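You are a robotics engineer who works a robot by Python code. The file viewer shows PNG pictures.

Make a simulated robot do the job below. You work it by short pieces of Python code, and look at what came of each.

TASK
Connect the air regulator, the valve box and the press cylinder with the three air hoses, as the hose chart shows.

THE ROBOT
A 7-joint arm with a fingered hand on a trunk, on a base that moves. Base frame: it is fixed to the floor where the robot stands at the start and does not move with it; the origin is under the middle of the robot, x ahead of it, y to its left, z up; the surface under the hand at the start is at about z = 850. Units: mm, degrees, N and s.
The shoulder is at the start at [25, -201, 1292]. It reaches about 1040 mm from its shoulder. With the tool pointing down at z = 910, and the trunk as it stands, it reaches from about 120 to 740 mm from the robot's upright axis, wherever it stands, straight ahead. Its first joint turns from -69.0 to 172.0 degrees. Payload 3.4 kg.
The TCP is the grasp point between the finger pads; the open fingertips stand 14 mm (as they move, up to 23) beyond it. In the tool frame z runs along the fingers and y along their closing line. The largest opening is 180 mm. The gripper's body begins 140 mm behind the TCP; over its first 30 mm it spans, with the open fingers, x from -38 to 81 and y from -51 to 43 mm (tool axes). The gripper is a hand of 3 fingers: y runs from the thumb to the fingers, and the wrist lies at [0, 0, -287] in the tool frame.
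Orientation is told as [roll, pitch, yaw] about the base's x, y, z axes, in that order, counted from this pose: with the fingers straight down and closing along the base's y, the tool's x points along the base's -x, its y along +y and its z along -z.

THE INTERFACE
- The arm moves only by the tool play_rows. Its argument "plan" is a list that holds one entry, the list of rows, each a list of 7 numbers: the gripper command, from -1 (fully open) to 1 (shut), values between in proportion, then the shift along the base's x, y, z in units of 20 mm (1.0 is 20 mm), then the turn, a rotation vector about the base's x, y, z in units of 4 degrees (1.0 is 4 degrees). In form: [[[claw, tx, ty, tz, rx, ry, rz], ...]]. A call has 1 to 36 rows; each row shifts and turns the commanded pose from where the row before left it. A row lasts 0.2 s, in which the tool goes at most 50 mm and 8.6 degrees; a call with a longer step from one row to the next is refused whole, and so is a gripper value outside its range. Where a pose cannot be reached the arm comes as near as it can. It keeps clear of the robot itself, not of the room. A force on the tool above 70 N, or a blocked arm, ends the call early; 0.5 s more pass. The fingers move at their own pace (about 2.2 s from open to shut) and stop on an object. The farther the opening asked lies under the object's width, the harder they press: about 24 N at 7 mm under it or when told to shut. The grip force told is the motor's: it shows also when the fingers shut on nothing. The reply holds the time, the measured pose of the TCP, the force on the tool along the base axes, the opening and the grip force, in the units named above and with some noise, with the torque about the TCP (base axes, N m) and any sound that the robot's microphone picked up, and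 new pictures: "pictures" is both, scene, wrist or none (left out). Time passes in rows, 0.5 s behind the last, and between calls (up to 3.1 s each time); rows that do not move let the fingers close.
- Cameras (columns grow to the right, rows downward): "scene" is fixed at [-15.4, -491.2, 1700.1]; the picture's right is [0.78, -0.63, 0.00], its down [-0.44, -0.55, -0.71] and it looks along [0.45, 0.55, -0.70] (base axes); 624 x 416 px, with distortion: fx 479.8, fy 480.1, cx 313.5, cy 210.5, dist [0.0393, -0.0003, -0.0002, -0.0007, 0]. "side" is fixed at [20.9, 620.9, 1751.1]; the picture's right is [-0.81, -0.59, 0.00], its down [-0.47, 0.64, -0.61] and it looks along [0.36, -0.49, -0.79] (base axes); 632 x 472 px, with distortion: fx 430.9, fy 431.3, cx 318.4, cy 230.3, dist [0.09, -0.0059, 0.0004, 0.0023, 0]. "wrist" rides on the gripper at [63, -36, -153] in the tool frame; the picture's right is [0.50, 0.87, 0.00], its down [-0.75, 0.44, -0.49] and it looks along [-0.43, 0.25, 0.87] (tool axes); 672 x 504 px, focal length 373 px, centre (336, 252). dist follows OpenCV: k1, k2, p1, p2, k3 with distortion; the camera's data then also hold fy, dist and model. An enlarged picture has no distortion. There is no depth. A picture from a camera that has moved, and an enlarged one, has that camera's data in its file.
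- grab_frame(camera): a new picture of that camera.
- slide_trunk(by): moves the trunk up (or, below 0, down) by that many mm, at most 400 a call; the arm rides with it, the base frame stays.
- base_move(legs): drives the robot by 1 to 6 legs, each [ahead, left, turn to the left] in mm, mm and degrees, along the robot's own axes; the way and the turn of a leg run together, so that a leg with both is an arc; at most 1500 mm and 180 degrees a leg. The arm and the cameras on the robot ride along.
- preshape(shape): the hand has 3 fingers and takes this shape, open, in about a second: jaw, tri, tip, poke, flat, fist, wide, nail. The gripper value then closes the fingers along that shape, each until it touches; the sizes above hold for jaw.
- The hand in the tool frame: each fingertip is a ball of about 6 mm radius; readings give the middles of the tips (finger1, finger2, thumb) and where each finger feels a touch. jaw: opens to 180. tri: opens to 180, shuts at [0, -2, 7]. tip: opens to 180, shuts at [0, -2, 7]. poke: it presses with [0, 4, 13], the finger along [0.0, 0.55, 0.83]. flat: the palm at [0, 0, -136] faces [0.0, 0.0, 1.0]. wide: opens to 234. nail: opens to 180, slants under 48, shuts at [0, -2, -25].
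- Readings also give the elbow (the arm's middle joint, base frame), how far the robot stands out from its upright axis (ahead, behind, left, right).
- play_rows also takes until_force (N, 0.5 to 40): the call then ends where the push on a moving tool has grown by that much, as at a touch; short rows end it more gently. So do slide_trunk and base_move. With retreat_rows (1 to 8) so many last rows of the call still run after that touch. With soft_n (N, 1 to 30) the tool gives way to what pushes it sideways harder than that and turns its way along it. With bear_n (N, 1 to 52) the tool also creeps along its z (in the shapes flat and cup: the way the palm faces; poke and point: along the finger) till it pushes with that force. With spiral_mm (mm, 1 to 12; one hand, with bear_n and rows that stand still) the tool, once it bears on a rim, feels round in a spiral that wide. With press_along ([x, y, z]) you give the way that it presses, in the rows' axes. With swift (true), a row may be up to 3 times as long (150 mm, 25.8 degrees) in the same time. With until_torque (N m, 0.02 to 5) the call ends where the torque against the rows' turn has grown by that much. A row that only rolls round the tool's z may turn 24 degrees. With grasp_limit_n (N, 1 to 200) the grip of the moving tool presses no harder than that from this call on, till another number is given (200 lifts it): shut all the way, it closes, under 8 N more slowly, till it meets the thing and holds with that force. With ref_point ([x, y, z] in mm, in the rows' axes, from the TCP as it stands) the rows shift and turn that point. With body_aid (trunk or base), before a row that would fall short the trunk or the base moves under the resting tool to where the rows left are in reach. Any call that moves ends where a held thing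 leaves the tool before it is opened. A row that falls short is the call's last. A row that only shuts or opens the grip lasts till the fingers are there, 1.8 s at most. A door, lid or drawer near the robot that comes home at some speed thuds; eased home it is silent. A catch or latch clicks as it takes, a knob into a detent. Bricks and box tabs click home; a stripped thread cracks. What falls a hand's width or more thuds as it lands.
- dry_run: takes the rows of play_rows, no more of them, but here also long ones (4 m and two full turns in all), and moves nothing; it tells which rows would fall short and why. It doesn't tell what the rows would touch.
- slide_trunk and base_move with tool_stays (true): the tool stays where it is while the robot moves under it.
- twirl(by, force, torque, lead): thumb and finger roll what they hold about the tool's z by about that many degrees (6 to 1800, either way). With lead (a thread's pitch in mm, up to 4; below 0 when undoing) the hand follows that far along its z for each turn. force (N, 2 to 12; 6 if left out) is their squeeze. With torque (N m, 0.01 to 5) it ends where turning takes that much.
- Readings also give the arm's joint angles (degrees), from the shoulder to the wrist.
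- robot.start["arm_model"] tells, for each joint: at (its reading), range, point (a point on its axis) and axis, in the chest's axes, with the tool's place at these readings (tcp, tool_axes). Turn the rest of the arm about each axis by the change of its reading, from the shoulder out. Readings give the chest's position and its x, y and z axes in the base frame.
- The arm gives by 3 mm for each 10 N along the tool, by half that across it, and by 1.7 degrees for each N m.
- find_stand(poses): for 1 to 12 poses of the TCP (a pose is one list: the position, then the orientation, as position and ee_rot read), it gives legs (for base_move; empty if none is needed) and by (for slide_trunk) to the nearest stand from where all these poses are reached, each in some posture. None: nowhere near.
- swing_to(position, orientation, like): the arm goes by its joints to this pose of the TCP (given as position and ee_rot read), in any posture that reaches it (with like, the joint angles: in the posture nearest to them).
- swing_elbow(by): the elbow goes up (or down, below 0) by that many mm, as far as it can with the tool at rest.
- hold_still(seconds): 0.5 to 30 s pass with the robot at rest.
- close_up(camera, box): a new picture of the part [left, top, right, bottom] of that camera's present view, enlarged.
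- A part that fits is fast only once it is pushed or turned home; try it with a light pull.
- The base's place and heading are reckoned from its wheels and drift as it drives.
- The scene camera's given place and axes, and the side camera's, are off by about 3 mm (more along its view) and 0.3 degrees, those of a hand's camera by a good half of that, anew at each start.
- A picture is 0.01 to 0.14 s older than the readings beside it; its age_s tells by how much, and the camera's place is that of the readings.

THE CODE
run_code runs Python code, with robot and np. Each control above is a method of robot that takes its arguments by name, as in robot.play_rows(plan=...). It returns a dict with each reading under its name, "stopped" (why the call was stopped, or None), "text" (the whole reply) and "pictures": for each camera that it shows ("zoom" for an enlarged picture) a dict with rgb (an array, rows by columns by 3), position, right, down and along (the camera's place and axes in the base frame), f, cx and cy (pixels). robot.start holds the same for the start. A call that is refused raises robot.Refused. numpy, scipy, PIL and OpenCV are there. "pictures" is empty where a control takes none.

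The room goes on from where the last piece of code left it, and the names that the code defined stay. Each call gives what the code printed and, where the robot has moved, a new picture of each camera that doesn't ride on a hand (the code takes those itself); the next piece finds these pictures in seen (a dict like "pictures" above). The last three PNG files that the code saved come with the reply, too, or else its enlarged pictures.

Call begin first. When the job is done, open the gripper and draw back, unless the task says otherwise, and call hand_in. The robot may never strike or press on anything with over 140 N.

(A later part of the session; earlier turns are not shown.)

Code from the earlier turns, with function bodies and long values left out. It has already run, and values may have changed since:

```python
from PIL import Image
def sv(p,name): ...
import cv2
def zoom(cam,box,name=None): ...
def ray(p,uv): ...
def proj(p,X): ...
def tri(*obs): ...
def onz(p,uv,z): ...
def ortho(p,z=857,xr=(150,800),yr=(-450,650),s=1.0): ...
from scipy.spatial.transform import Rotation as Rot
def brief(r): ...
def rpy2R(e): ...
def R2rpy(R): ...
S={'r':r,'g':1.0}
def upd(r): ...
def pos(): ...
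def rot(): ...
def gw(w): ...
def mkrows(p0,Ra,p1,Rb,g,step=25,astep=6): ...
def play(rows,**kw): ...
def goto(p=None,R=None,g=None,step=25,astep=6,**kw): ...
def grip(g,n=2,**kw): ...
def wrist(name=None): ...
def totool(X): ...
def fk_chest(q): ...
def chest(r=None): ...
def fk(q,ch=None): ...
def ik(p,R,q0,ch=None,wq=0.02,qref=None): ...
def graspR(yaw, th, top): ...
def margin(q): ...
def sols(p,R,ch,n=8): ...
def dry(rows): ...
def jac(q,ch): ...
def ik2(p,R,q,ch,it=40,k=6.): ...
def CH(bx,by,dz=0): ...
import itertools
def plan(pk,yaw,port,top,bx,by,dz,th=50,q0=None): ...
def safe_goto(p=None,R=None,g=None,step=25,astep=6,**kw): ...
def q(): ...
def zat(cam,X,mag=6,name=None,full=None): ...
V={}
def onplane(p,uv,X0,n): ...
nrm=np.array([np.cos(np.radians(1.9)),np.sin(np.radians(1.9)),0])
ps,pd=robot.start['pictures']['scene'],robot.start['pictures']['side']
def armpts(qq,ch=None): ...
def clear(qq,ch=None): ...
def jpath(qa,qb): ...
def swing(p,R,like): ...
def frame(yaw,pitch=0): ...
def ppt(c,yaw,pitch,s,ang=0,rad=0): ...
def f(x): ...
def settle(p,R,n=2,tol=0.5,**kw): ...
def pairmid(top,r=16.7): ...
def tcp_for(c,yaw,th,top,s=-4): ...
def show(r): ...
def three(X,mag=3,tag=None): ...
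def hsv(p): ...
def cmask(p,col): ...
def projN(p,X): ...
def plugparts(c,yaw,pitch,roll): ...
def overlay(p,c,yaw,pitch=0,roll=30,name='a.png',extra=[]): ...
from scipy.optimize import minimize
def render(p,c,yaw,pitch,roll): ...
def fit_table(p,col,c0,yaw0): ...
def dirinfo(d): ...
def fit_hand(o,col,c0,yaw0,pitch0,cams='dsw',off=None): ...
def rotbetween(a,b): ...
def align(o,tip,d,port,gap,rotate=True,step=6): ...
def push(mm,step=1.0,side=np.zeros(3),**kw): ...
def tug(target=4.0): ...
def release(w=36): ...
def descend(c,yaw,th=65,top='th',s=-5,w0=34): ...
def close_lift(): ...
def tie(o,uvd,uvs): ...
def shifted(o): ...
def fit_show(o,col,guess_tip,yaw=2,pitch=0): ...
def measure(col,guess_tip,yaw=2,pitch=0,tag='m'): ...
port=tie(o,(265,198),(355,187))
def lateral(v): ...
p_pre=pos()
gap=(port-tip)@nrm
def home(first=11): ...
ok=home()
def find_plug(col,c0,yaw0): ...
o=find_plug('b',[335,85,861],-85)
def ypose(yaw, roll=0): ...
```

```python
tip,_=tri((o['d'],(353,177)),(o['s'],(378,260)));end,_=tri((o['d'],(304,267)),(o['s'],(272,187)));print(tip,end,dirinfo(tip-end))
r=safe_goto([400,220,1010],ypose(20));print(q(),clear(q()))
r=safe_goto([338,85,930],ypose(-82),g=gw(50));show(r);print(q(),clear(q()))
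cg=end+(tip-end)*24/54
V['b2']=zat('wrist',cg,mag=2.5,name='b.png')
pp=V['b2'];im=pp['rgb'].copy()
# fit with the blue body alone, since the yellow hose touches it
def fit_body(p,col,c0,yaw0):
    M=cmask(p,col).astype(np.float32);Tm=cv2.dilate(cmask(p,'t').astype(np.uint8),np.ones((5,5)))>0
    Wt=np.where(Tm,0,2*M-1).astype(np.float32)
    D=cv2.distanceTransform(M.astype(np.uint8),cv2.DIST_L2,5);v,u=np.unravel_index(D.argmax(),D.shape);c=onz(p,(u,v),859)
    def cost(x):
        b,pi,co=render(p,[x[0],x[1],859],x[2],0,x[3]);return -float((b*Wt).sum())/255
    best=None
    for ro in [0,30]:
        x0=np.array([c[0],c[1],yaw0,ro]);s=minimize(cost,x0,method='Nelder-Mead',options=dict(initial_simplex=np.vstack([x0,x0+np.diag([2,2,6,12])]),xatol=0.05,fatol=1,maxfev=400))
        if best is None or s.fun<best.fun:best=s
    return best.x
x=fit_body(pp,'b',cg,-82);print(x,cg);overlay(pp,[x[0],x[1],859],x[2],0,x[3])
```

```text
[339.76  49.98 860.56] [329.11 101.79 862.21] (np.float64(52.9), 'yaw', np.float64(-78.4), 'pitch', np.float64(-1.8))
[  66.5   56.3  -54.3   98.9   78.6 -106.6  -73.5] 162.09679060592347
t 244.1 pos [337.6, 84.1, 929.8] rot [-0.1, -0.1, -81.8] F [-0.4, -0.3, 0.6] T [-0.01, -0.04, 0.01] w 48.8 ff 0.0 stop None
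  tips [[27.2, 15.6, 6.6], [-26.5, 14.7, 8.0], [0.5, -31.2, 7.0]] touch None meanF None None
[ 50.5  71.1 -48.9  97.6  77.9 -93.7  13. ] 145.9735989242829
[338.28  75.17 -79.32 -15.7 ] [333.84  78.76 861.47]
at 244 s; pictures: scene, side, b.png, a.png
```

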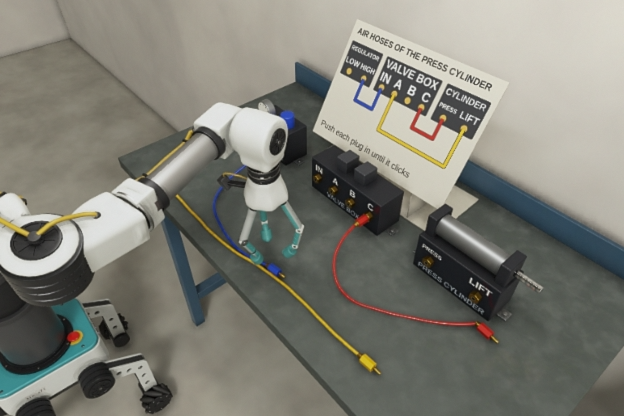

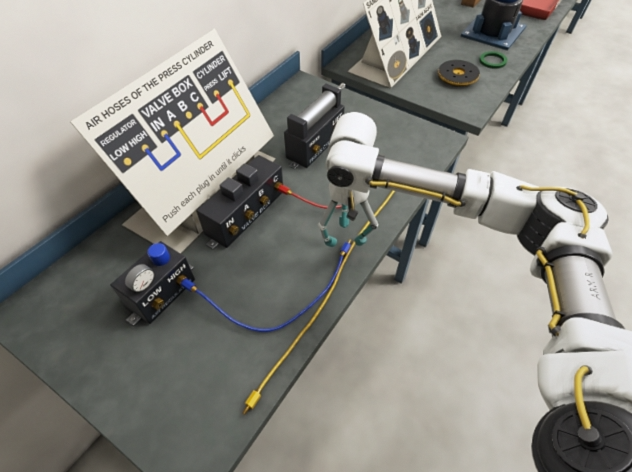

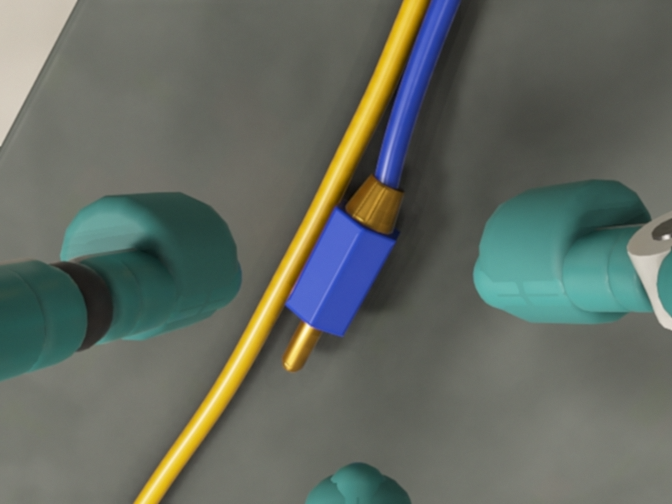

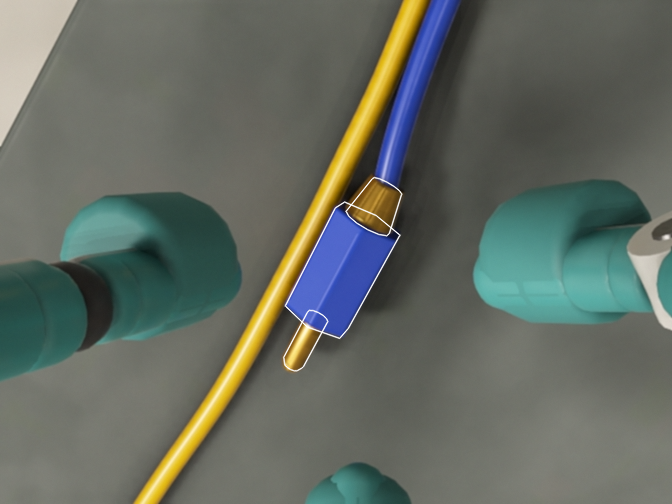

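```python
Rs=ypose(-79.3,8);c=np.array([338.0,76.8,862]);ps_=c-Rs@[0,-5,7];print(ps_)
r=safe_goto(ps_+[0,0,20],Rs,g=gw(42),step=10);r=settle(ps_+[0,0,20],Rs)
r=play([[S['g'],0,0,-0.1,0,0,0]]*10,until_force=2.5);r=settle(ps_,Rs,until_force=2.5);show(r)
r=grip(gw(30),n=3,grasp_limit_n=5);show(r)
r=grip(gw(18),n=3,grasp_limit_n=5);show(r)
three(c);
```

```text
[343.82  77.9  868.24]
t 250.1 pos [344.2, 77.5, 868.8] rot [-7.9, -0.2, -79.4] F [0.2, -0.1, 0.4] T [0.03, 0.02, 0.03] w 42.5 ff 0.1 stop None
  tips [[22.0, 14.0, 6.7], [-24.3, 13.2, 7.3], [0.2, -27.4, 6.7]] touch None meanF None None
t 251.2 pos [343.9, 78.2, 868.6] rot [-8.0, -0.1, -79.4] F [-0.1, 0.2, -0.3] T [-0.03, 0.05, -0.03] w 30.5 ff 0.0 stop None
  tips [[19.0, 10.9, 6.7], [-17.6, 10.1, 7.3], [-0.1, -21.1, 6.9]] touch None meanF [-0.05, -0.09, -0.19] None
t 252.6 pos [343.9, 78.1, 868.8] rot [-8.0, -0.1, -79.4] F [-0.1, 0.0, 0.4] T [-0.02, -0.03, 0.0] w 23.2 ff 3.3 stop None
  tips [[13.9, 9.4, 6.3], [-14.6, 7.5, 7.3], [-0.2, -17.4, 6.6]] touch [[13.1, 4.2, 8.3], [-11.5, 4.5, 7.5], [0.9, -12.4, 7.3]] meanF [-0.02, -0.12, 0.3] None
at 253 s; pictures: scene, side, a.png, b.png, c.png
```

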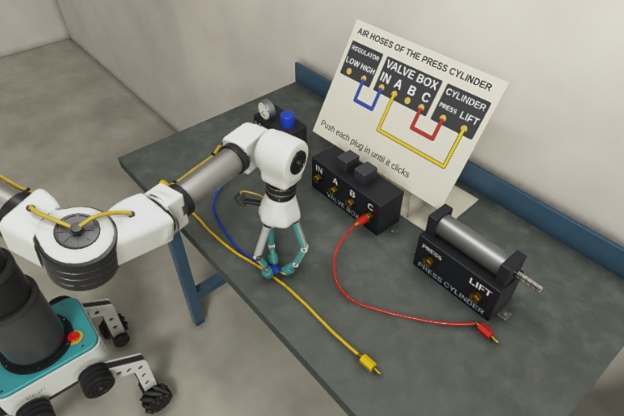

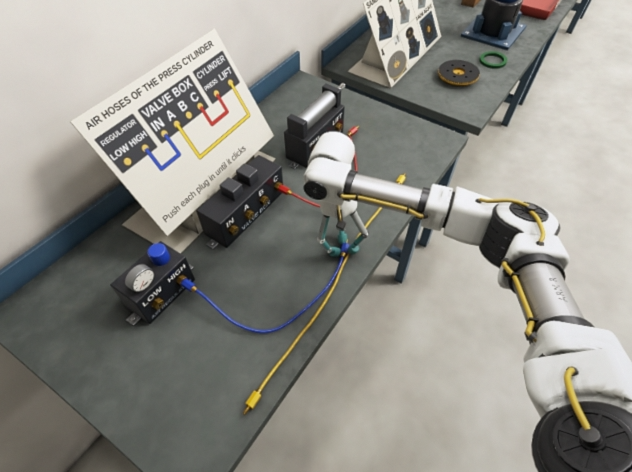

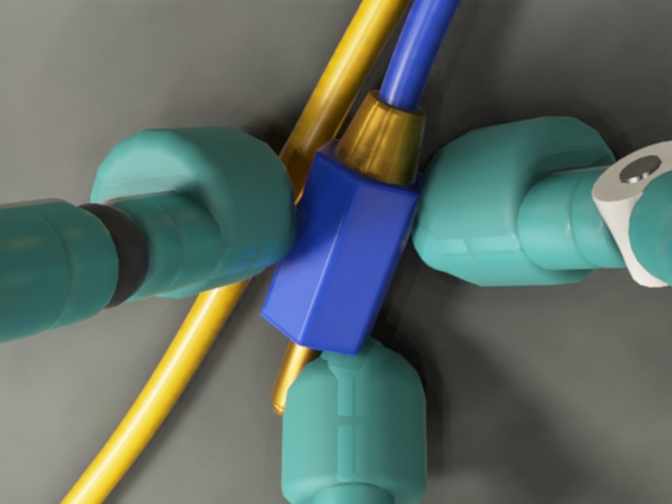

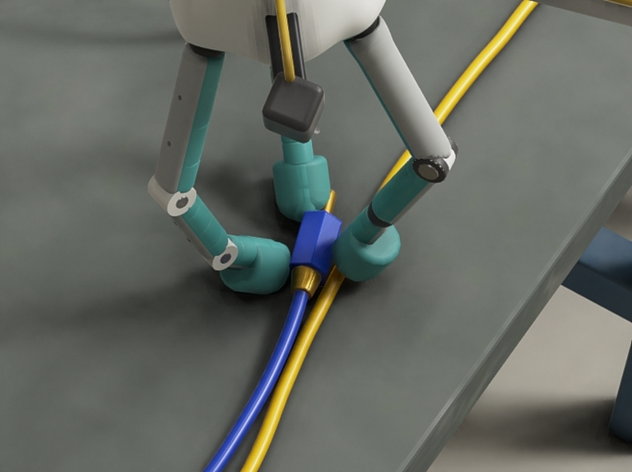

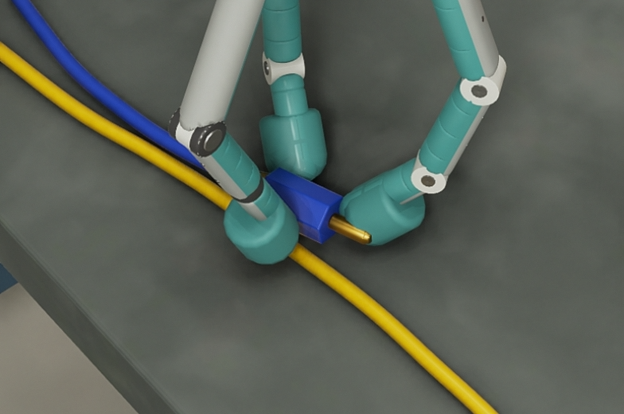

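```python
r=grip(gw(14),n=2,grasp_limit_n=5)
r=play([[S['g'],0.05,0,0.1,0,0,0]]*5);show(r)
Rs2=ypose(-5,8);p2=np.array([475,170,862])-Rs2@[0,-5,7]
if not r['stopped']:
    r=safe_goto(p2+[0,0,10],Rs2,step=8,astep=4);show(r);print(q(),clear(q()))
wrist('a.png');
```

```text
t 254.9 pos [348.6, 78.7, 876.4] rot [-7.9, -0.1, -79.4] F [-0.8, -0.6, 0.0] T [0.02, 0.0, 0.01] w 23.9 ff 4.8 stop None
  tips [[15.2, 7.2, 5.9], [-13.2, 8.4, 5.6], [-0.2, -17.4, 6.6]] touch [[13.6, 4.4, 8.0], [-11.9, 5.1, 7.1], [1.2, -13.7, 8.1]] meanF None None
t 259.6 pos [476.3, 175.7, 880.9] rot [-8.2, 0.2, -5.0] F [0.4, -0.1, 0.3] T [0.04, 0.04, 0.01] w 23.7 ff 4.7 stop None
  tips [[14.4, 7.6, 6.3], [-13.7, 6.8, 7.8], [-0.2, -17.4, 6.6]] touch [[14.2, 3.6, 7.5], [-12.0, 3.7, 7.2], [0.6, -12.8, 7.7]] meanF None None
[ 64.7  44.8 -65.1  74.4  63.5 -94.6 -60.2] 40.255327622263394
at 260 s; pictures: scene, side, a.png
```

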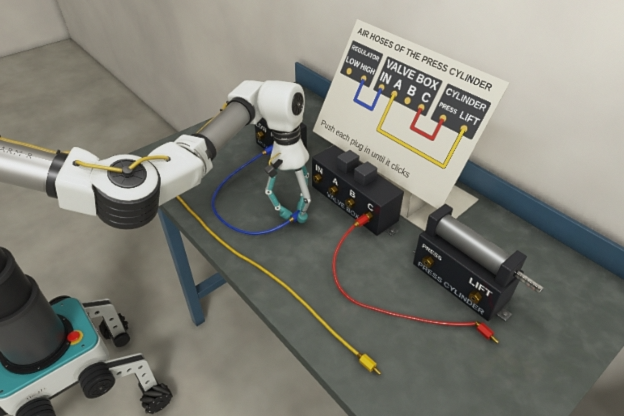

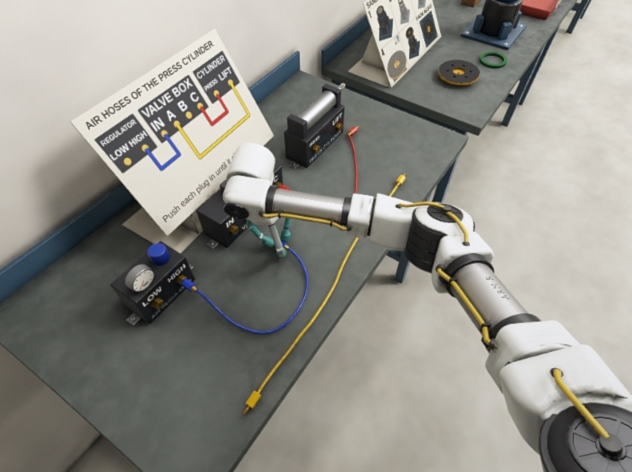

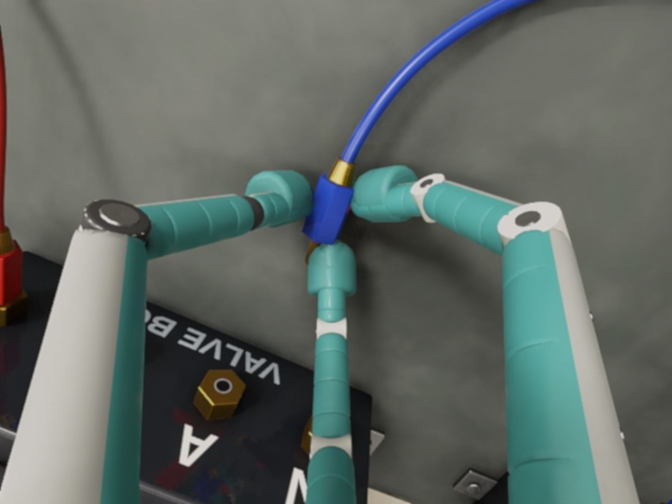

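```python
r=play([[S['g'],0,0,-0.08,0,0,0]]*9,until_force=2);show(r)
r=grip(gw(40),n=3);show(r)
r=safe_goto(pos()+[0,0,70],step=10);show(r)
V['b3']=zat('wrist',[475,170,859],mag=2,name='a.png')
o=find_plug('b',[470,170,861],0)
```

```text
STOPPED stopped in row 9: the force on the tool changed by as much as was asked; the commanded pose now lies on the row's line, as far along as the tool got
t 262.1 pos [475.8, 175.1, 868.3] rot [-8.2, 0.2, -5.0] F [0.4, 1.1, 0.5] T [0.02, 0.05, -0.01] w 23.3 ff 5.5 stop stopped in row 9: the force on the tool changed by as much as was asked; the commanded pose now lies on the row's line, as far along as the tool got
  tips [[14.4, 7.6, 6.3], [-13.7, 6.8, 7.8], [-0.2, -17.4, 6.6]] touch [[13.5, 3.9, 8.0], [-11.2, 3.6, 6.3], [0.5, -13.3, 8.1]] meanF None None
t 263.7 pos [475.9, 174.9, 868.0] rot [-8.2, 0.2, -5.0] F [-0.9, 0.1, -0.6] T [-0.04, -0.05, 0.02] w 39.8 ff 0.0 stop None
  tips [[22.1, 13.5, 6.6], [-22.7, 12.9, 6.0], [-0.8, -25.9, 6.7]] touch None meanF [0.14, 0.12, 0.35] None
t 265.5 pos [475.0, 176.5, 936.5] rot [-8.2, 0.1, -5.0] F [-0.8, 0.0, -0.3] T [-0.01, 0.03, 0.02] w 40.0 ff 0.2 stop None
  tips [[22.1, 13.5, 6.6], [-22.7, 12.9, 6.0], [-0.8, -25.9, 6.7]] touch None meanF None None
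at 266 s; pictures: scene, side, a.png, b.png, c.png
```

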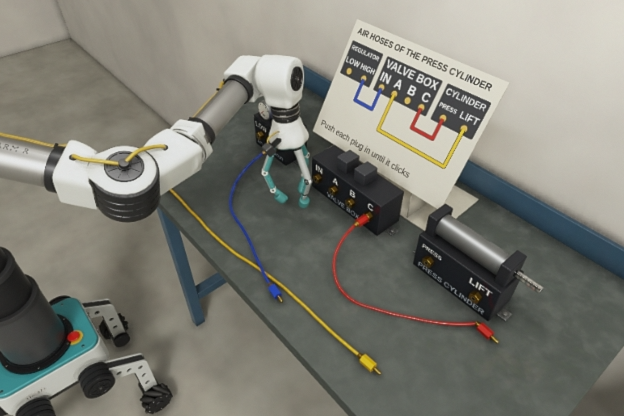

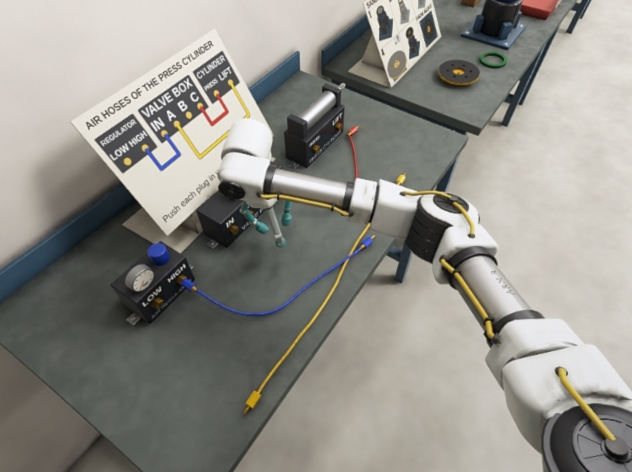

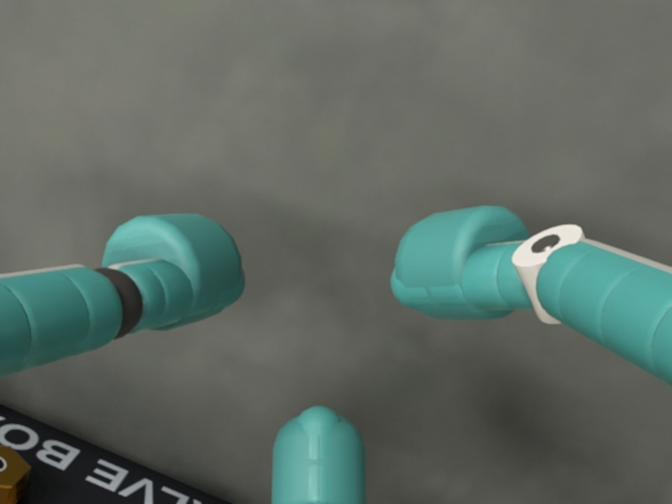

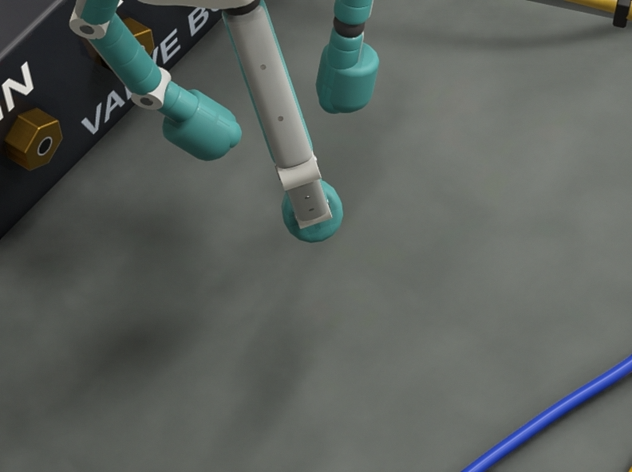

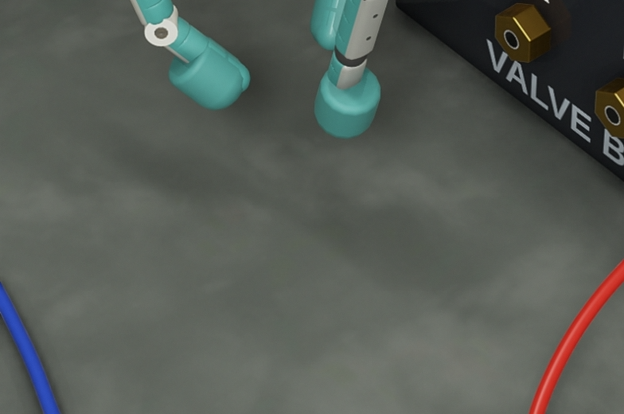

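```python
Image.fromarray(ortho(seen['scene'])).save('a.png')
o=find_plug('b',onz(ps,(275,292),861),-100)
```

```text
at 266 s; pictures: a.png, b.png, c.png
```

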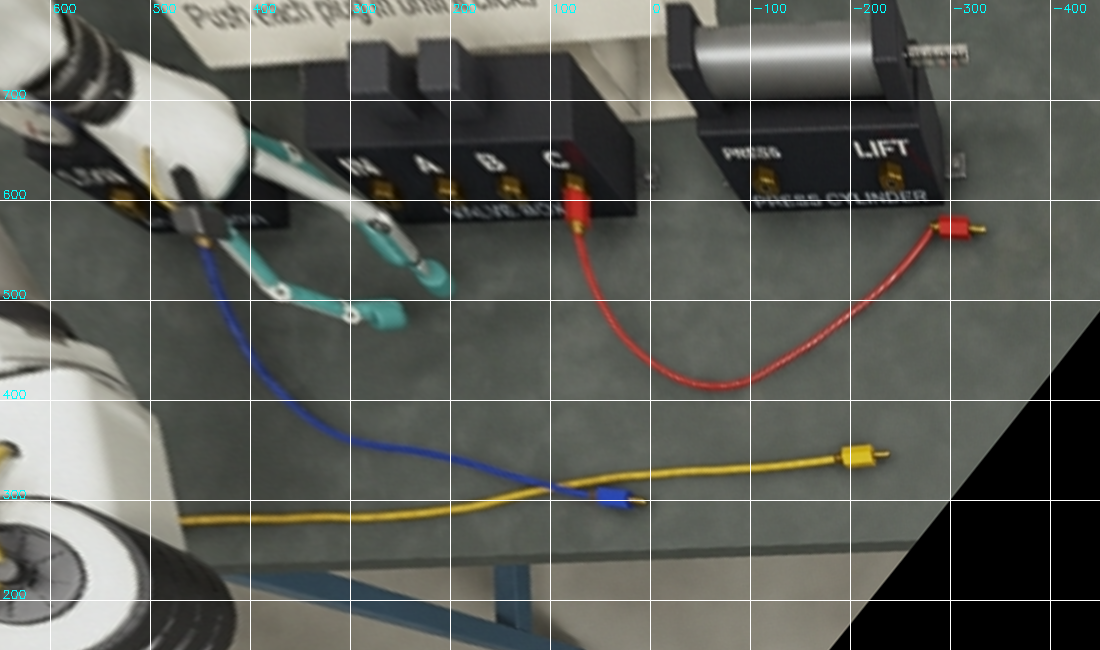

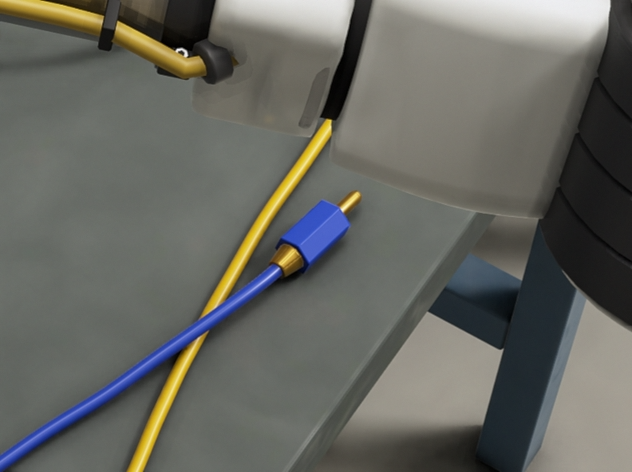

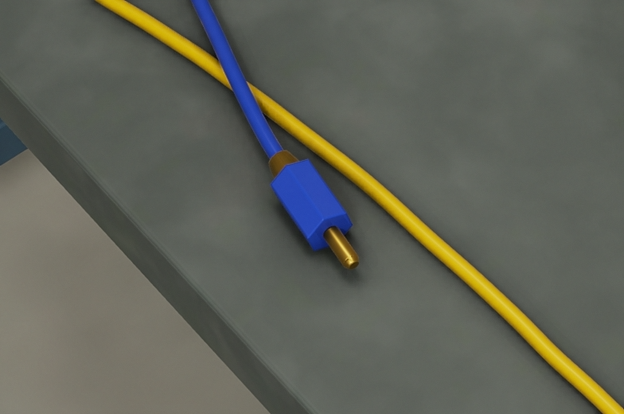

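```python
tip,_=tri((o['d'],(357,195)),(o['s'],(352,263)));end,_=tri((o['d'],(277,271)),(o['s'],(277,157)));print(tip,end,dirinfo(tip-end))
cB2=end+(tip-end)*24/54;yawB2=dirinfo(tip-end)[2]
qi=np.array([23,50,-56,108,-19,-50,-100.])
res=[]
for bx,by,dz in itertools.product([-250,-177,-100],[500,612,700,800],[-80,0,80]):
  for q0 in [qi,np.array([20,50,-20,105,60,-40,-170.]),np.array([60,30,-100,100,0,-40,-100.])]:
    m,qs=plan([383,65,870],-72,[567,222,905],'th',bx,by,dz,th=65,q0=q0);res.append((m,bx,by,dz,qs))
res.sort(key=lambda a:-a[0])
for a in res[:14]:print(np.round(a[0]),a[1:4],a[4][0].round(0),a[4][-1].round(0),fk(a[4][-1],CH(*a[1:4]))[2][3].round(0))
```

```text
[297.86   1.72 860.8 ] [303.74  55.83 861.18] (np.float64(54.4), 'yaw', np.float64(-96.2), 'pitch', np.float64(-0.4))
52.0 (-177, 800, 80) [ 18.  50. -28.  55. -32.  14. -94.] [ 16.  38. -23.  61. -27. -63. -78.] [ -41.  372. 1081.]
47.0 (-250, 800, 0) [  43.   58.  -64.   56.   -1.    7. -103.] [ 31.  41. -32.  58. -19. -68. -84.] [ -51.  363. 1041.]
47.0 (-177, 800, 80) [ 16.  45. -15.  52. -53.  20. -83.] [ 23.  49. -48.  64. -13. -68. -66.] [ -31.  325. 1130.]
46.0 (-100, 800, 80) [ -2.  50.  -8.  67. -48.  15. -84.] [  2.  47. -22.  77. -23. -69. -72.] [ -41.  329. 1100.]
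46.0 (-250, 700, 80) [ 30.  45. -45.  57. -22.   0. -99.] [ 27.  28. -28.  54. -32. -69. -78.] [ -48.  335. 1070.]
44.0 (-250, 800, 0) [ 39.  55. -53.  51. -27.  12. -85.] [ 42.  51. -64.  62.  -0. -71. -69.] [ -43.  317. 1102.]
41.0 (-177, 800, 0) [ 21.  64. -41.  70. -18.   5. -92.] [ 17.  50. -30.  76. -14. -74. -79.] [ -54.  316. 1049.]
39.0 (-250, 700, 80) [ 29.  44. -39.  53. -47.   6. -78.] [ 35.  39. -58.  58. -11. -76. -66.] [ -35.  280. 1118.]
39.0 (-177, 800, 0) [ 18.  61. -31.  65. -45.  11. -71.] [ 31.  62. -61.  79.  -1. -76. -64.] [ -34.  275. 1120.]
38.0 (-177, 700, 80) [ 15.  52. -35.  71. -33.  -3. -88.] [ 15.  36. -29.  72. -27. -77. -76.] [ -49.  287. 1067.]
38.0 (-250, 800, -80) [  60.   67.  -83.   70.   20.   -0. -114.] [ 36.  52. -44.  71.  -5. -77. -84.] [ -59.  313. 1014.]
38.0 (-250, 800, -80) [ 58.  67. -80.  64.  -7.   5. -88.] [ 52.  60. -74.  74.   8. -77. -71.] [ -49.  283. 1079.]
37.0 (-100, 800, 0) [ -7.  64. -11.  79. -42.   8. -74.] [  2.  60. -28.  91. -11. -78. -70.] [ -44.  274. 1088.]
36.0 (-100, 700, 0) [  -9.   55.   -9.  103.   11.  -20. -136.] [   1.   18.    6.   95.  -44.  -73. -106.] [-43. 381. 926.]
at 266 s; pictures: none, as the robot has not moved
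```

```python
for a in res:
    if a[1]==-177 and a[2] in(612,700) and a[0]>15: print(np.round(a[0]),a[1:4],a[4][0].round(0),a[4][-1].round(0),fk(a[4][-1],CH(*a[1:4]))[2][3].round(0))
OFF=np.array([4.2,-2.,-2.])
r=safe_goto([305,31,925],ypose(-96),g=gw(50),step=15);show(r);print(q(),clear(q()))
pp=zat('wrist',cB2,mag=2.5)
x=fit_body(pp,'b',cB2,-96);print(x,cB2);overlay(pp,[x[0],x[1],859],x[2],0,x[3])
```

```text
38.0 (-177, 700, 80) [ 15.  52. -35.  71. -33.  -3. -88.] [ 15.  36. -29.  72. -27. -77. -76.] [ -49.  287. 1067.]
34.0 (-177, 612, 0) [  10.   46.  -24.   99.    6.  -30. -136.] [  12.   15.   -8.   86.  -47.  -81. -100.] [-51. 314. 932.]
33.0 (-177, 700, 0) [  10.   54.  -24.   92.   17.  -20. -139.] [  12.   20.   -1.   82.  -42.  -73. -102.] [-49. 367. 944.]
33.0 (-177, 700, 80) [ 14.  50. -27.  67. -71.   5. -55.] [ 25.  48. -55.  75. -11. -82. -62.] [ -24.  233. 1124.]
31.0 (-177, 700, 80) [  11.   47.  -26.   80.   11.  -12. -140.] [ 15.   8.  13.  68. -60. -56. -98.] [ -31.  440. 1009.]
28.0 (-177, 612, 80) [ 18.  51. -45.  81. -31. -16. -88.] [ 15.  31. -34.  77. -30. -87. -75.] [ -42.  228. 1051.]
28.0 (-177, 700, -80) [  12.   61.  -23.  101.   24.  -27. -139.] [  14.   32.  -11.   92.  -30.  -87. -102.] [-45. 299. 900.]
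28.0 (-177, 612, 80) [   9.   38.  -23.   87.   -0.  -21. -137.] [ 12.   5.   4.  73. -61. -66. -95.] [ -49.  377. 1000.]
28.0 (-177, 700, 0) [ 21.  64. -46.  85. -17. -11. -92.] [ 18.  46. -36.  86. -17. -87. -77.] [ -48.  235. 1031.]
25.0 (-177, 700, 0) [ 33.  69. -62.  80. -45.  -8. -56.] [ 41.  60. -76.  90.   3. -90. -57.] [  -7.  182. 1130.]
21.0 (-177, 612, 80) [ 33.  59. -69.  79. -48. -19. -57.] [ 29.  45. -65.  82.  -9. -94. -58.] [  -0.  162. 1119.]
21.0 (-177, 612, -80) [  14.   53.  -24.  107.   13.  -38. -135.] [  15.   25.  -15.   97.  -37.  -94. -103.] [-34. 257. 878.]
20.0 (-177, 700, -80) [  29.   73.  -52.   96.    0.  -17. -102.] [ 23.  55. -40.  97.  -8. -95. -79.] [ -41.  198. 1000.]
20.0 (-177, 700, -80) [ 51.  77. -79.  92. -19. -14. -75.] [ 49.  66. -78. 100.   8. -95. -61.] [ -12.  161. 1092.]
18.0 (-177, 612, 0) [ 24.  61. -51.  94. -15. -24. -95.] [ 19.  39. -39.  91. -22. -97. -78.] [ -34.  183. 1004.]
t 269.4 pos [305.8, 30.0, 927.1] rot [-0.1, 0.2, -96.0] F [0.2, -0.2, 0.3] T [0.0, 0.01, 0.04] w 50.0 ff 0.1 stop None
  tips [[26.7, 16.0, 7.0], [-27.9, 15.6, 7.0], [0.8, -30.5, 6.8]] touch None meanF None None
[ 44.9  77.1 -45.8  96.2  80.5 -89.9  20.9] 142.8140782472036
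[304.41  25.8  -96.44  47.92] [301.13  31.78 861.01]
at 269 s; pictures: scene, side, a.png
```

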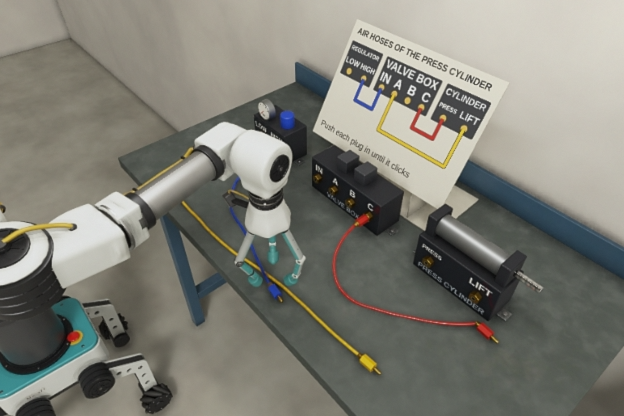

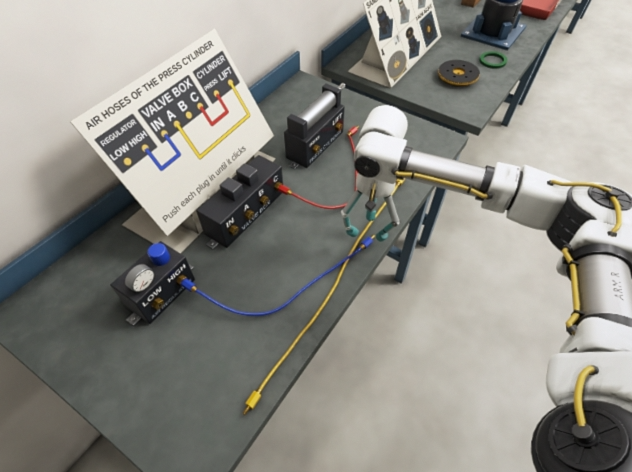

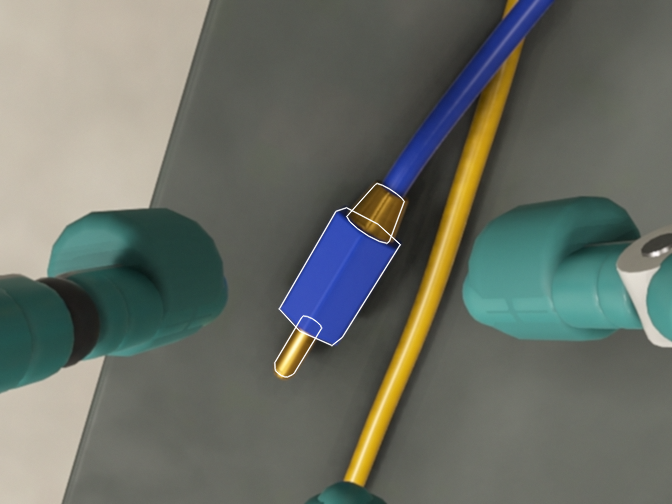

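```python
def sgrasp(c,yaw,roll,z=862.2):
    Rs=ypose(yaw,roll);ps_=np.array([c[0],c[1],z])-Rs@[0,-5,7]
    r=safe_goto(ps_+[0,0,20],Rs,g=gw(40),step=10);r=settle(ps_+[0,0,20],Rs)
    r=play([[S['g'],0,0,-0.1,0,0,0]]*10,until_force=2.5)
    if not r['stopped']: r=settle(ps_,Rs,until_force=2.5)
    show(r)
    r=grip(gw(30),n=3,grasp_limit_n=5)
    r=grip(gw(18),n=3,grasp_limit_n=5);show(r)
    r=grip(gw(14),n=2,grasp_limit_n=5)
    r=play([[S['g'],0,0,0.1,0,0,0]]*7);show(r);return r
r=sgrasp([304.5,27.6],-96.4,-7)
three(pos()-[0,0,8]);
```

```text
t 275.3 pos [308.6, 27.7, 871.7] rot [7.2, 0.1, -96.4] F [0.4, -0.6, 0.3] T [-0.01, -0.01, -0.05] w 40.2 ff 0.0 stop None
  tips [[22.7, 13.1, 6.9], [-22.7, 13.2, 7.0], [0.0, -26.2, 7.3]] touch None meanF None None
t 277.7 pos [308.8, 27.5, 871.9] rot [7.2, 0.1, -96.4] F [0.7, -0.7, 0.6] T [0.0, -0.01, 0.02] w 24.8 ff 4.6 stop None
  tips [[11.4, 7.5, 5.7], [-12.6, 9.2, 5.9], [0.3, -17.8, 7.1]] touch [[12.2, 3.3, 8.2], [-11.1, 4.9, 8.3], [0.0, -13.5, 6.4]] meanF [-0.01, -0.27, 0.2] None
t 280.2 pos [308.0, 26.7, 884.1] rot [7.2, 0.1, -96.4] F [-0.3, -0.7, -0.8] T [-0.02, 0.01, 0.02] w 22.6 ff 5.2 stop None
  tips [[13.1, 6.9, 7.2], [-12.9, 6.8, 6.3], [-0.2, -16.6, 6.3]] touch [[13.4, 2.5, 7.7], [-10.6, 4.2, 7.7], [1.9, -13.0, 7.8]] meanF None None
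at 280 s; pictures: scene, side, a.png, b.png, c.png
```

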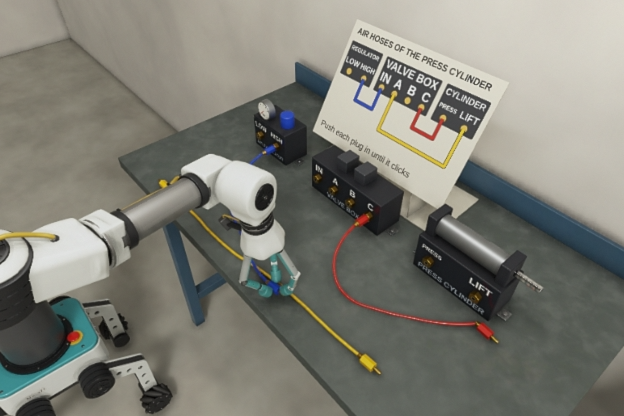

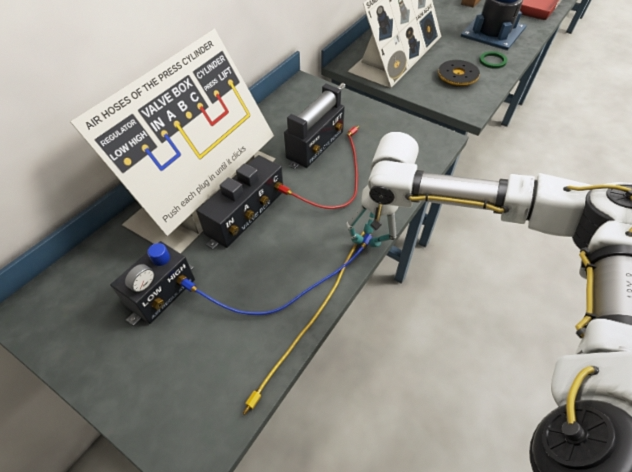

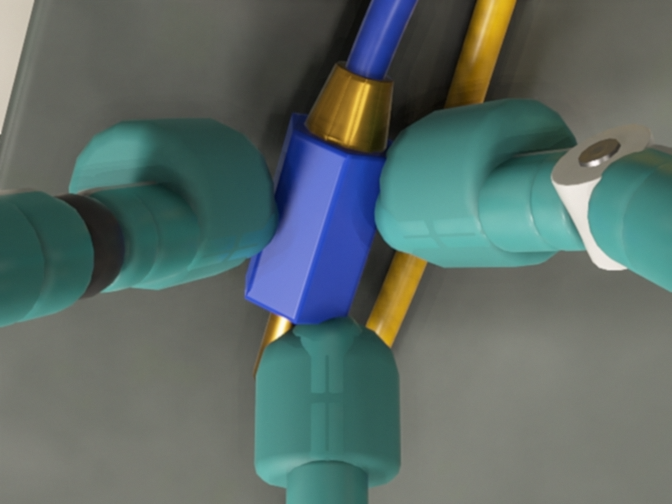

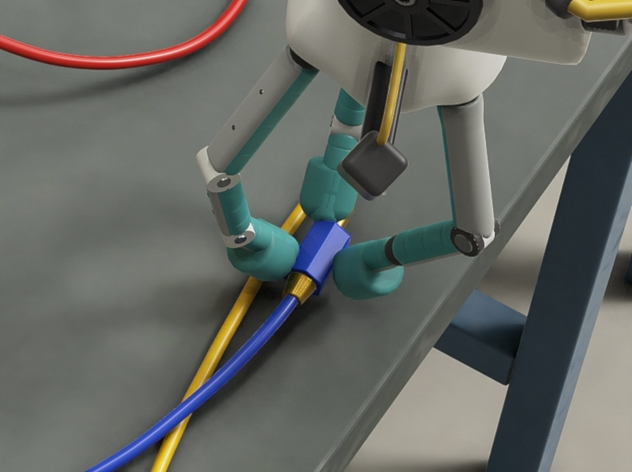

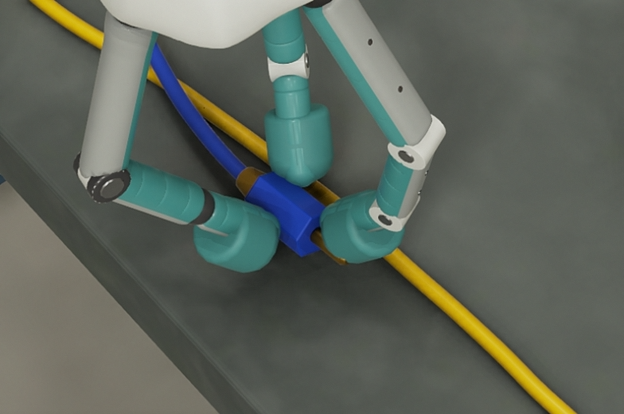

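```python
def splace(c,yaw,roll):
    Rs2=ypose(yaw,roll);p2=np.array([c[0],c[1],862])-Rs2@[0,-5,7]
    r=safe_goto(p2+[0,0,14],Rs2,step=6,astep=3);show(r)
    r=play([[S['g'],0,0,-0.08,0,0,0]]*12,until_force=2);show(r)
    r=grip(gw(30),n=3);r=grip(gw(38),n=3);show(r)
    r=safe_goto(pos()+[0,0,60],step=6);return r
r=splace([388,35],-76,-3)
pp=zat('wrist',[388,35,859],mag=2)
x=fit_body(pp,'b',[388,35,859],-76);print(x);overlay(pp,[x[0],x[1],859],x[2],0,x[3])
```

```text
t 283.7 pos [391.7, 37.5, 882.5] rot [2.9, -0.1, -76.0] F [-0.3, 0.0, -0.1] T [0.03, -0.01, 0.0] w 23.4 ff 4.9 stop None
  tips [[13.1, 6.9, 7.2], [-13.1, 5.9, 6.2], [-0.2, -16.6, 6.3]] touch [[12.1, 2.0, 8.3], [-10.9, 4.4, 8.7], [1.2, -13.0, 8.2]] meanF None None
STOPPED stopped in row 10: the force on the tool changed by as much as was asked; the commanded pose now lies on the row's line, as far along as the tool got
t 286.2 pos [392.3, 36.4, 871.8] rot [2.9, -0.1, -76.0] F [0.6, -0.4, 1.5] T [0.03, 0.02, -0.01] w 23.5 ff 4.6 stop stopped in row 10: the force on the tool changed by as much as was asked; the commanded pose now lies on the row's line, as far along as the tool got
  tips [[13.6, 6.5, 6.1], [-13.5, 6.1, 6.0], [-0.2, -16.6, 6.3]] touch [[11.9, 1.9, 8.5], [-11.2, 4.3, 8.8], [0.1, -12.3, 6.9]] meanF None None
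t 288.6 pos [392.3, 36.4, 871.6] rot [2.9, -0.1, -76.0] F [-0.2, 0.3, 0.4] T [0.03, 0.02, 0.04] w 37.0 ff 0.1 stop None
  tips [[21.9, 11.3, 8.1], [-21.7, 12.6, 6.6], [0.3, -24.7, 6.7]] touch None meanF [0.11, 0.08, -0.37] None
[386.28  35.9  -62.93 -13.92]
at 291 s; pictures: scene, side, a.png
```

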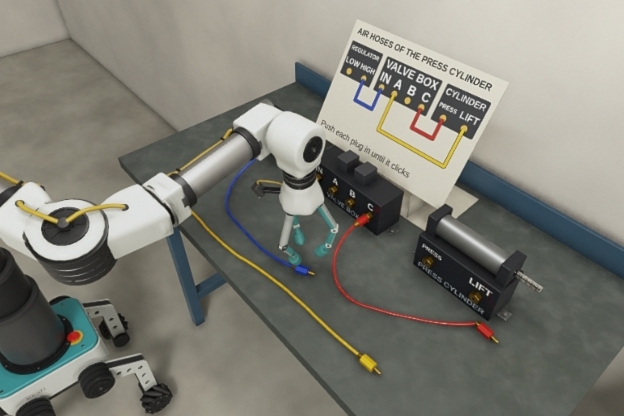

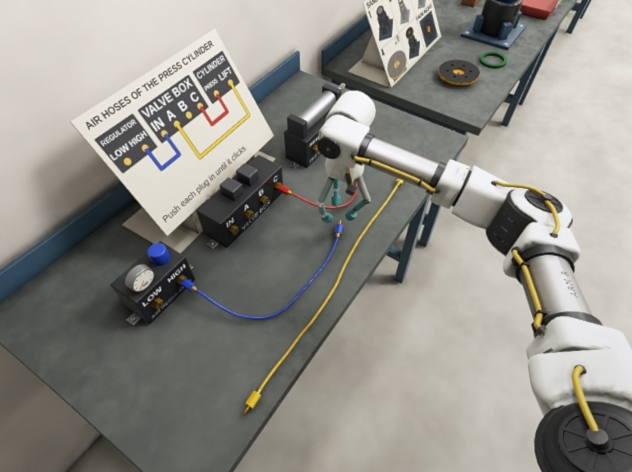

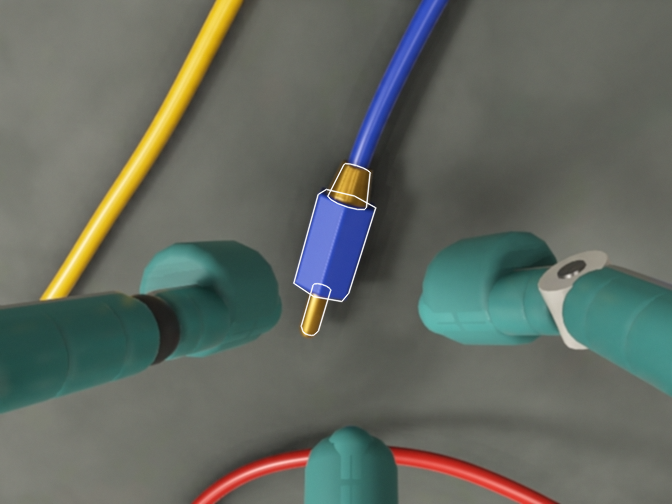

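```python
cB=np.array([385.6,37.6,859]);yB=-63
r=safe_goto([380,60,1000]);
r=upd(robot.slide_trunk(by=60));brief(r);print(r['chest position'],q())
pg,Rg=tcp_for(cB,yB,64,'th',s=-5)
qq,e,pts=ik2(pg+[0,0,110],Rg,np.array([15,31,-34,77,-30,-87,-75.]),chest());print(qq,e,pts[3],clear(qq))
print(jpath(q(),qq))
print(dry(mkrows(pos(),rot(),pg+[0,0,110],Rg,S['g'])))
```

```text
t 293.5 pos [379.5, 60.2, 1059.0] rot [2.9, -0.1, -76.0] F [-0.2, -0.5, -0.3] T [-0.02, 0.01, 0.01] w 37.2 ff 0.1 stop None
[-173.1, 604.5, 1345.3] [  50.9   61.5  -32.7   88.    70.  -106.8   -0.6]
[ 10.    39.28 -22.7  100.88 -23.96 -88.86 -94.38] 4.471654473793396e-09 [ -77.24  176.37 1049.25] 123.39907660779556
(np.float64(117.33584552901846), array([[ 378.,   67., 1064.],
       [ 395.,   42., 1019.],
       [ 405.,   26.,  989.],
       [ 407.,   21.,  974.],
       [ 400.,   28.,  971.],
       [ 382.,   44.,  980.]]))
every row is in reach
fingertips at the last pose, as now bent (base frame): [[363.0, 33.0, 966.0], [401.0, 54.0, 966.0], [389.0, 29.0, 1000.0]]
at 293 s; pictures: scene, side
```

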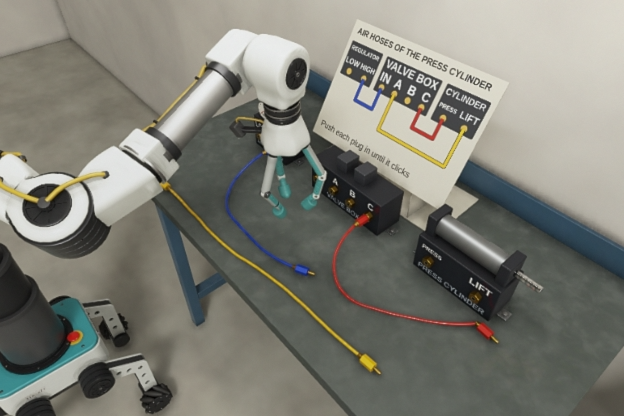

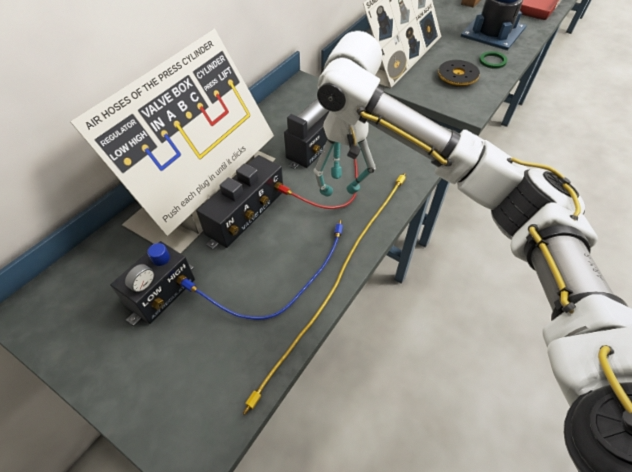

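```python
r=swing(pg+[0,0,110],Rg,qq)
r=safe_goto(pg-20*frame(yB)[0]+[0,0,38],Rg,g=gw(55),step=12);show(r);print(q(),r['elbow'],clear(q()))
pp=zat('wrist',cB,mag=2.5)
x=fit_table(pp,'b',cB,yB);print(x,cB);overlay(pp,[x[0],x[1],859],x[2],0,x[3])
```

```text
t 296.3 pos [382.5, 44.6, 979.0] rot [-63.9, 0.1, 27.0] F [0.2, -0.5, 0.1] T [-0.01, 0.0, 0.01] w 37.2 ff 0.1 stop None
[ 10.2  39.6 -23.5 101.5 -24.  -89.7 -94.1] [-77.1, 177.2, 1050.9]
t 298.3 pos [371.2, 63.4, 909.9] rot [-63.9, 0.0, 27.0] F [-0.8, 0.0, -1.1] T [0.01, 0.02, -0.01] w 54.2 ff 0.0 stop None
  tips [[29.5, 15.8, 8.7], [-28.5, 16.7, 6.9], [0.5, -34.2, 7.6]] touch None meanF None None
[  7.3  36.5 -27.   95.2 -28.9 -85.6 -86.6] [-88.7, 191.3, 1033.7] 56.308337762203564
[388.07  35.03 -62.85  27.48] [385.6  37.6 859. ]
at 298 s; pictures: scene, side, a.png
```

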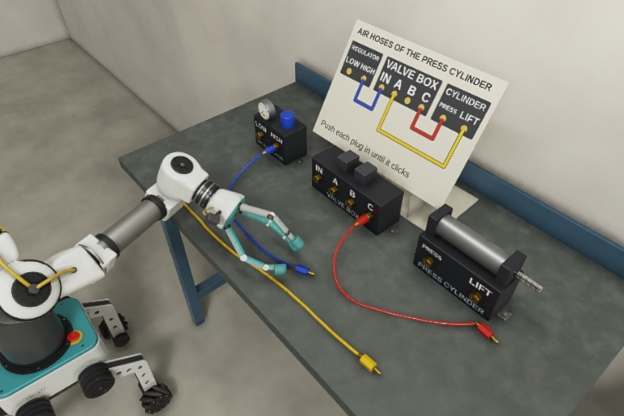

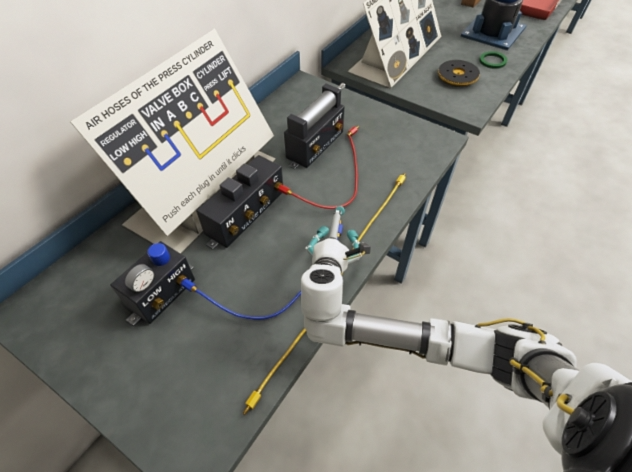

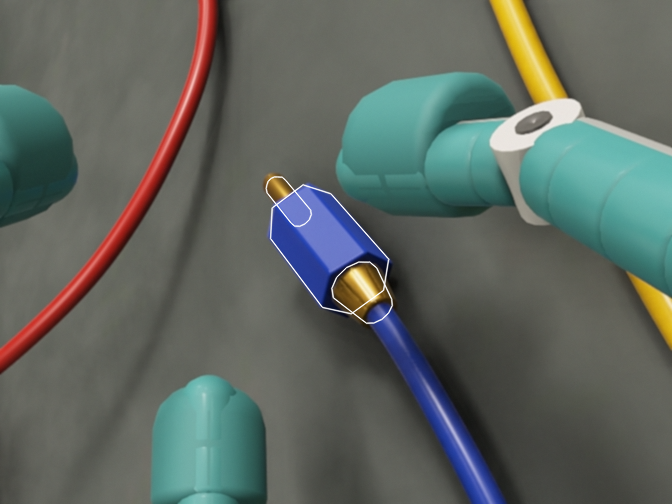

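```python
cB=np.array([386.3,34.7,859]);pg,Rg=descend(cB,-62.9,th=64,w0=33)
three(cB);
```

```text
t 301.4 pos [382.0, 40.6, 890.6] rot [-63.9, 0.0, 27.4] F [-0.6, 0.3, 0.0] T [-0.01, 0.0, 0.03] w 33.7 ff 0.1 stop None
  tips [[19.8, 10.9, 7.7], [-20.8, 12.1, 6.8], [-0.7, -22.8, 6.7]] touch None meanF None None
STOPPED stopped in row 12: the force on the tool changed by as much as was asked; the commanded pose now lies on the row's line, as far along as the tool got
t 304.3 pos [380.9, 40.8, 871.3] rot [-63.8, 0.3, 27.5] F [0.0, 0.0, 1.4] T [0.04, 0.1, 0.04] w 32.1 ff 0.2 stop stopped in row 12: the force on the tool changed by as much as was asked; the commanded pose now lies on the row's line, as far along as the tool got
  tips [[20.0, 9.5, 7.8], [-19.5, 12.2, 8.0], [-0.7, -22.8, 6.7]] touch None meanF None None
wanted [382.82  41.49 869.57] lateral miss -2.028325210775694
at 304 s; pictures: scene, side, a.png, b.png, c.png
```

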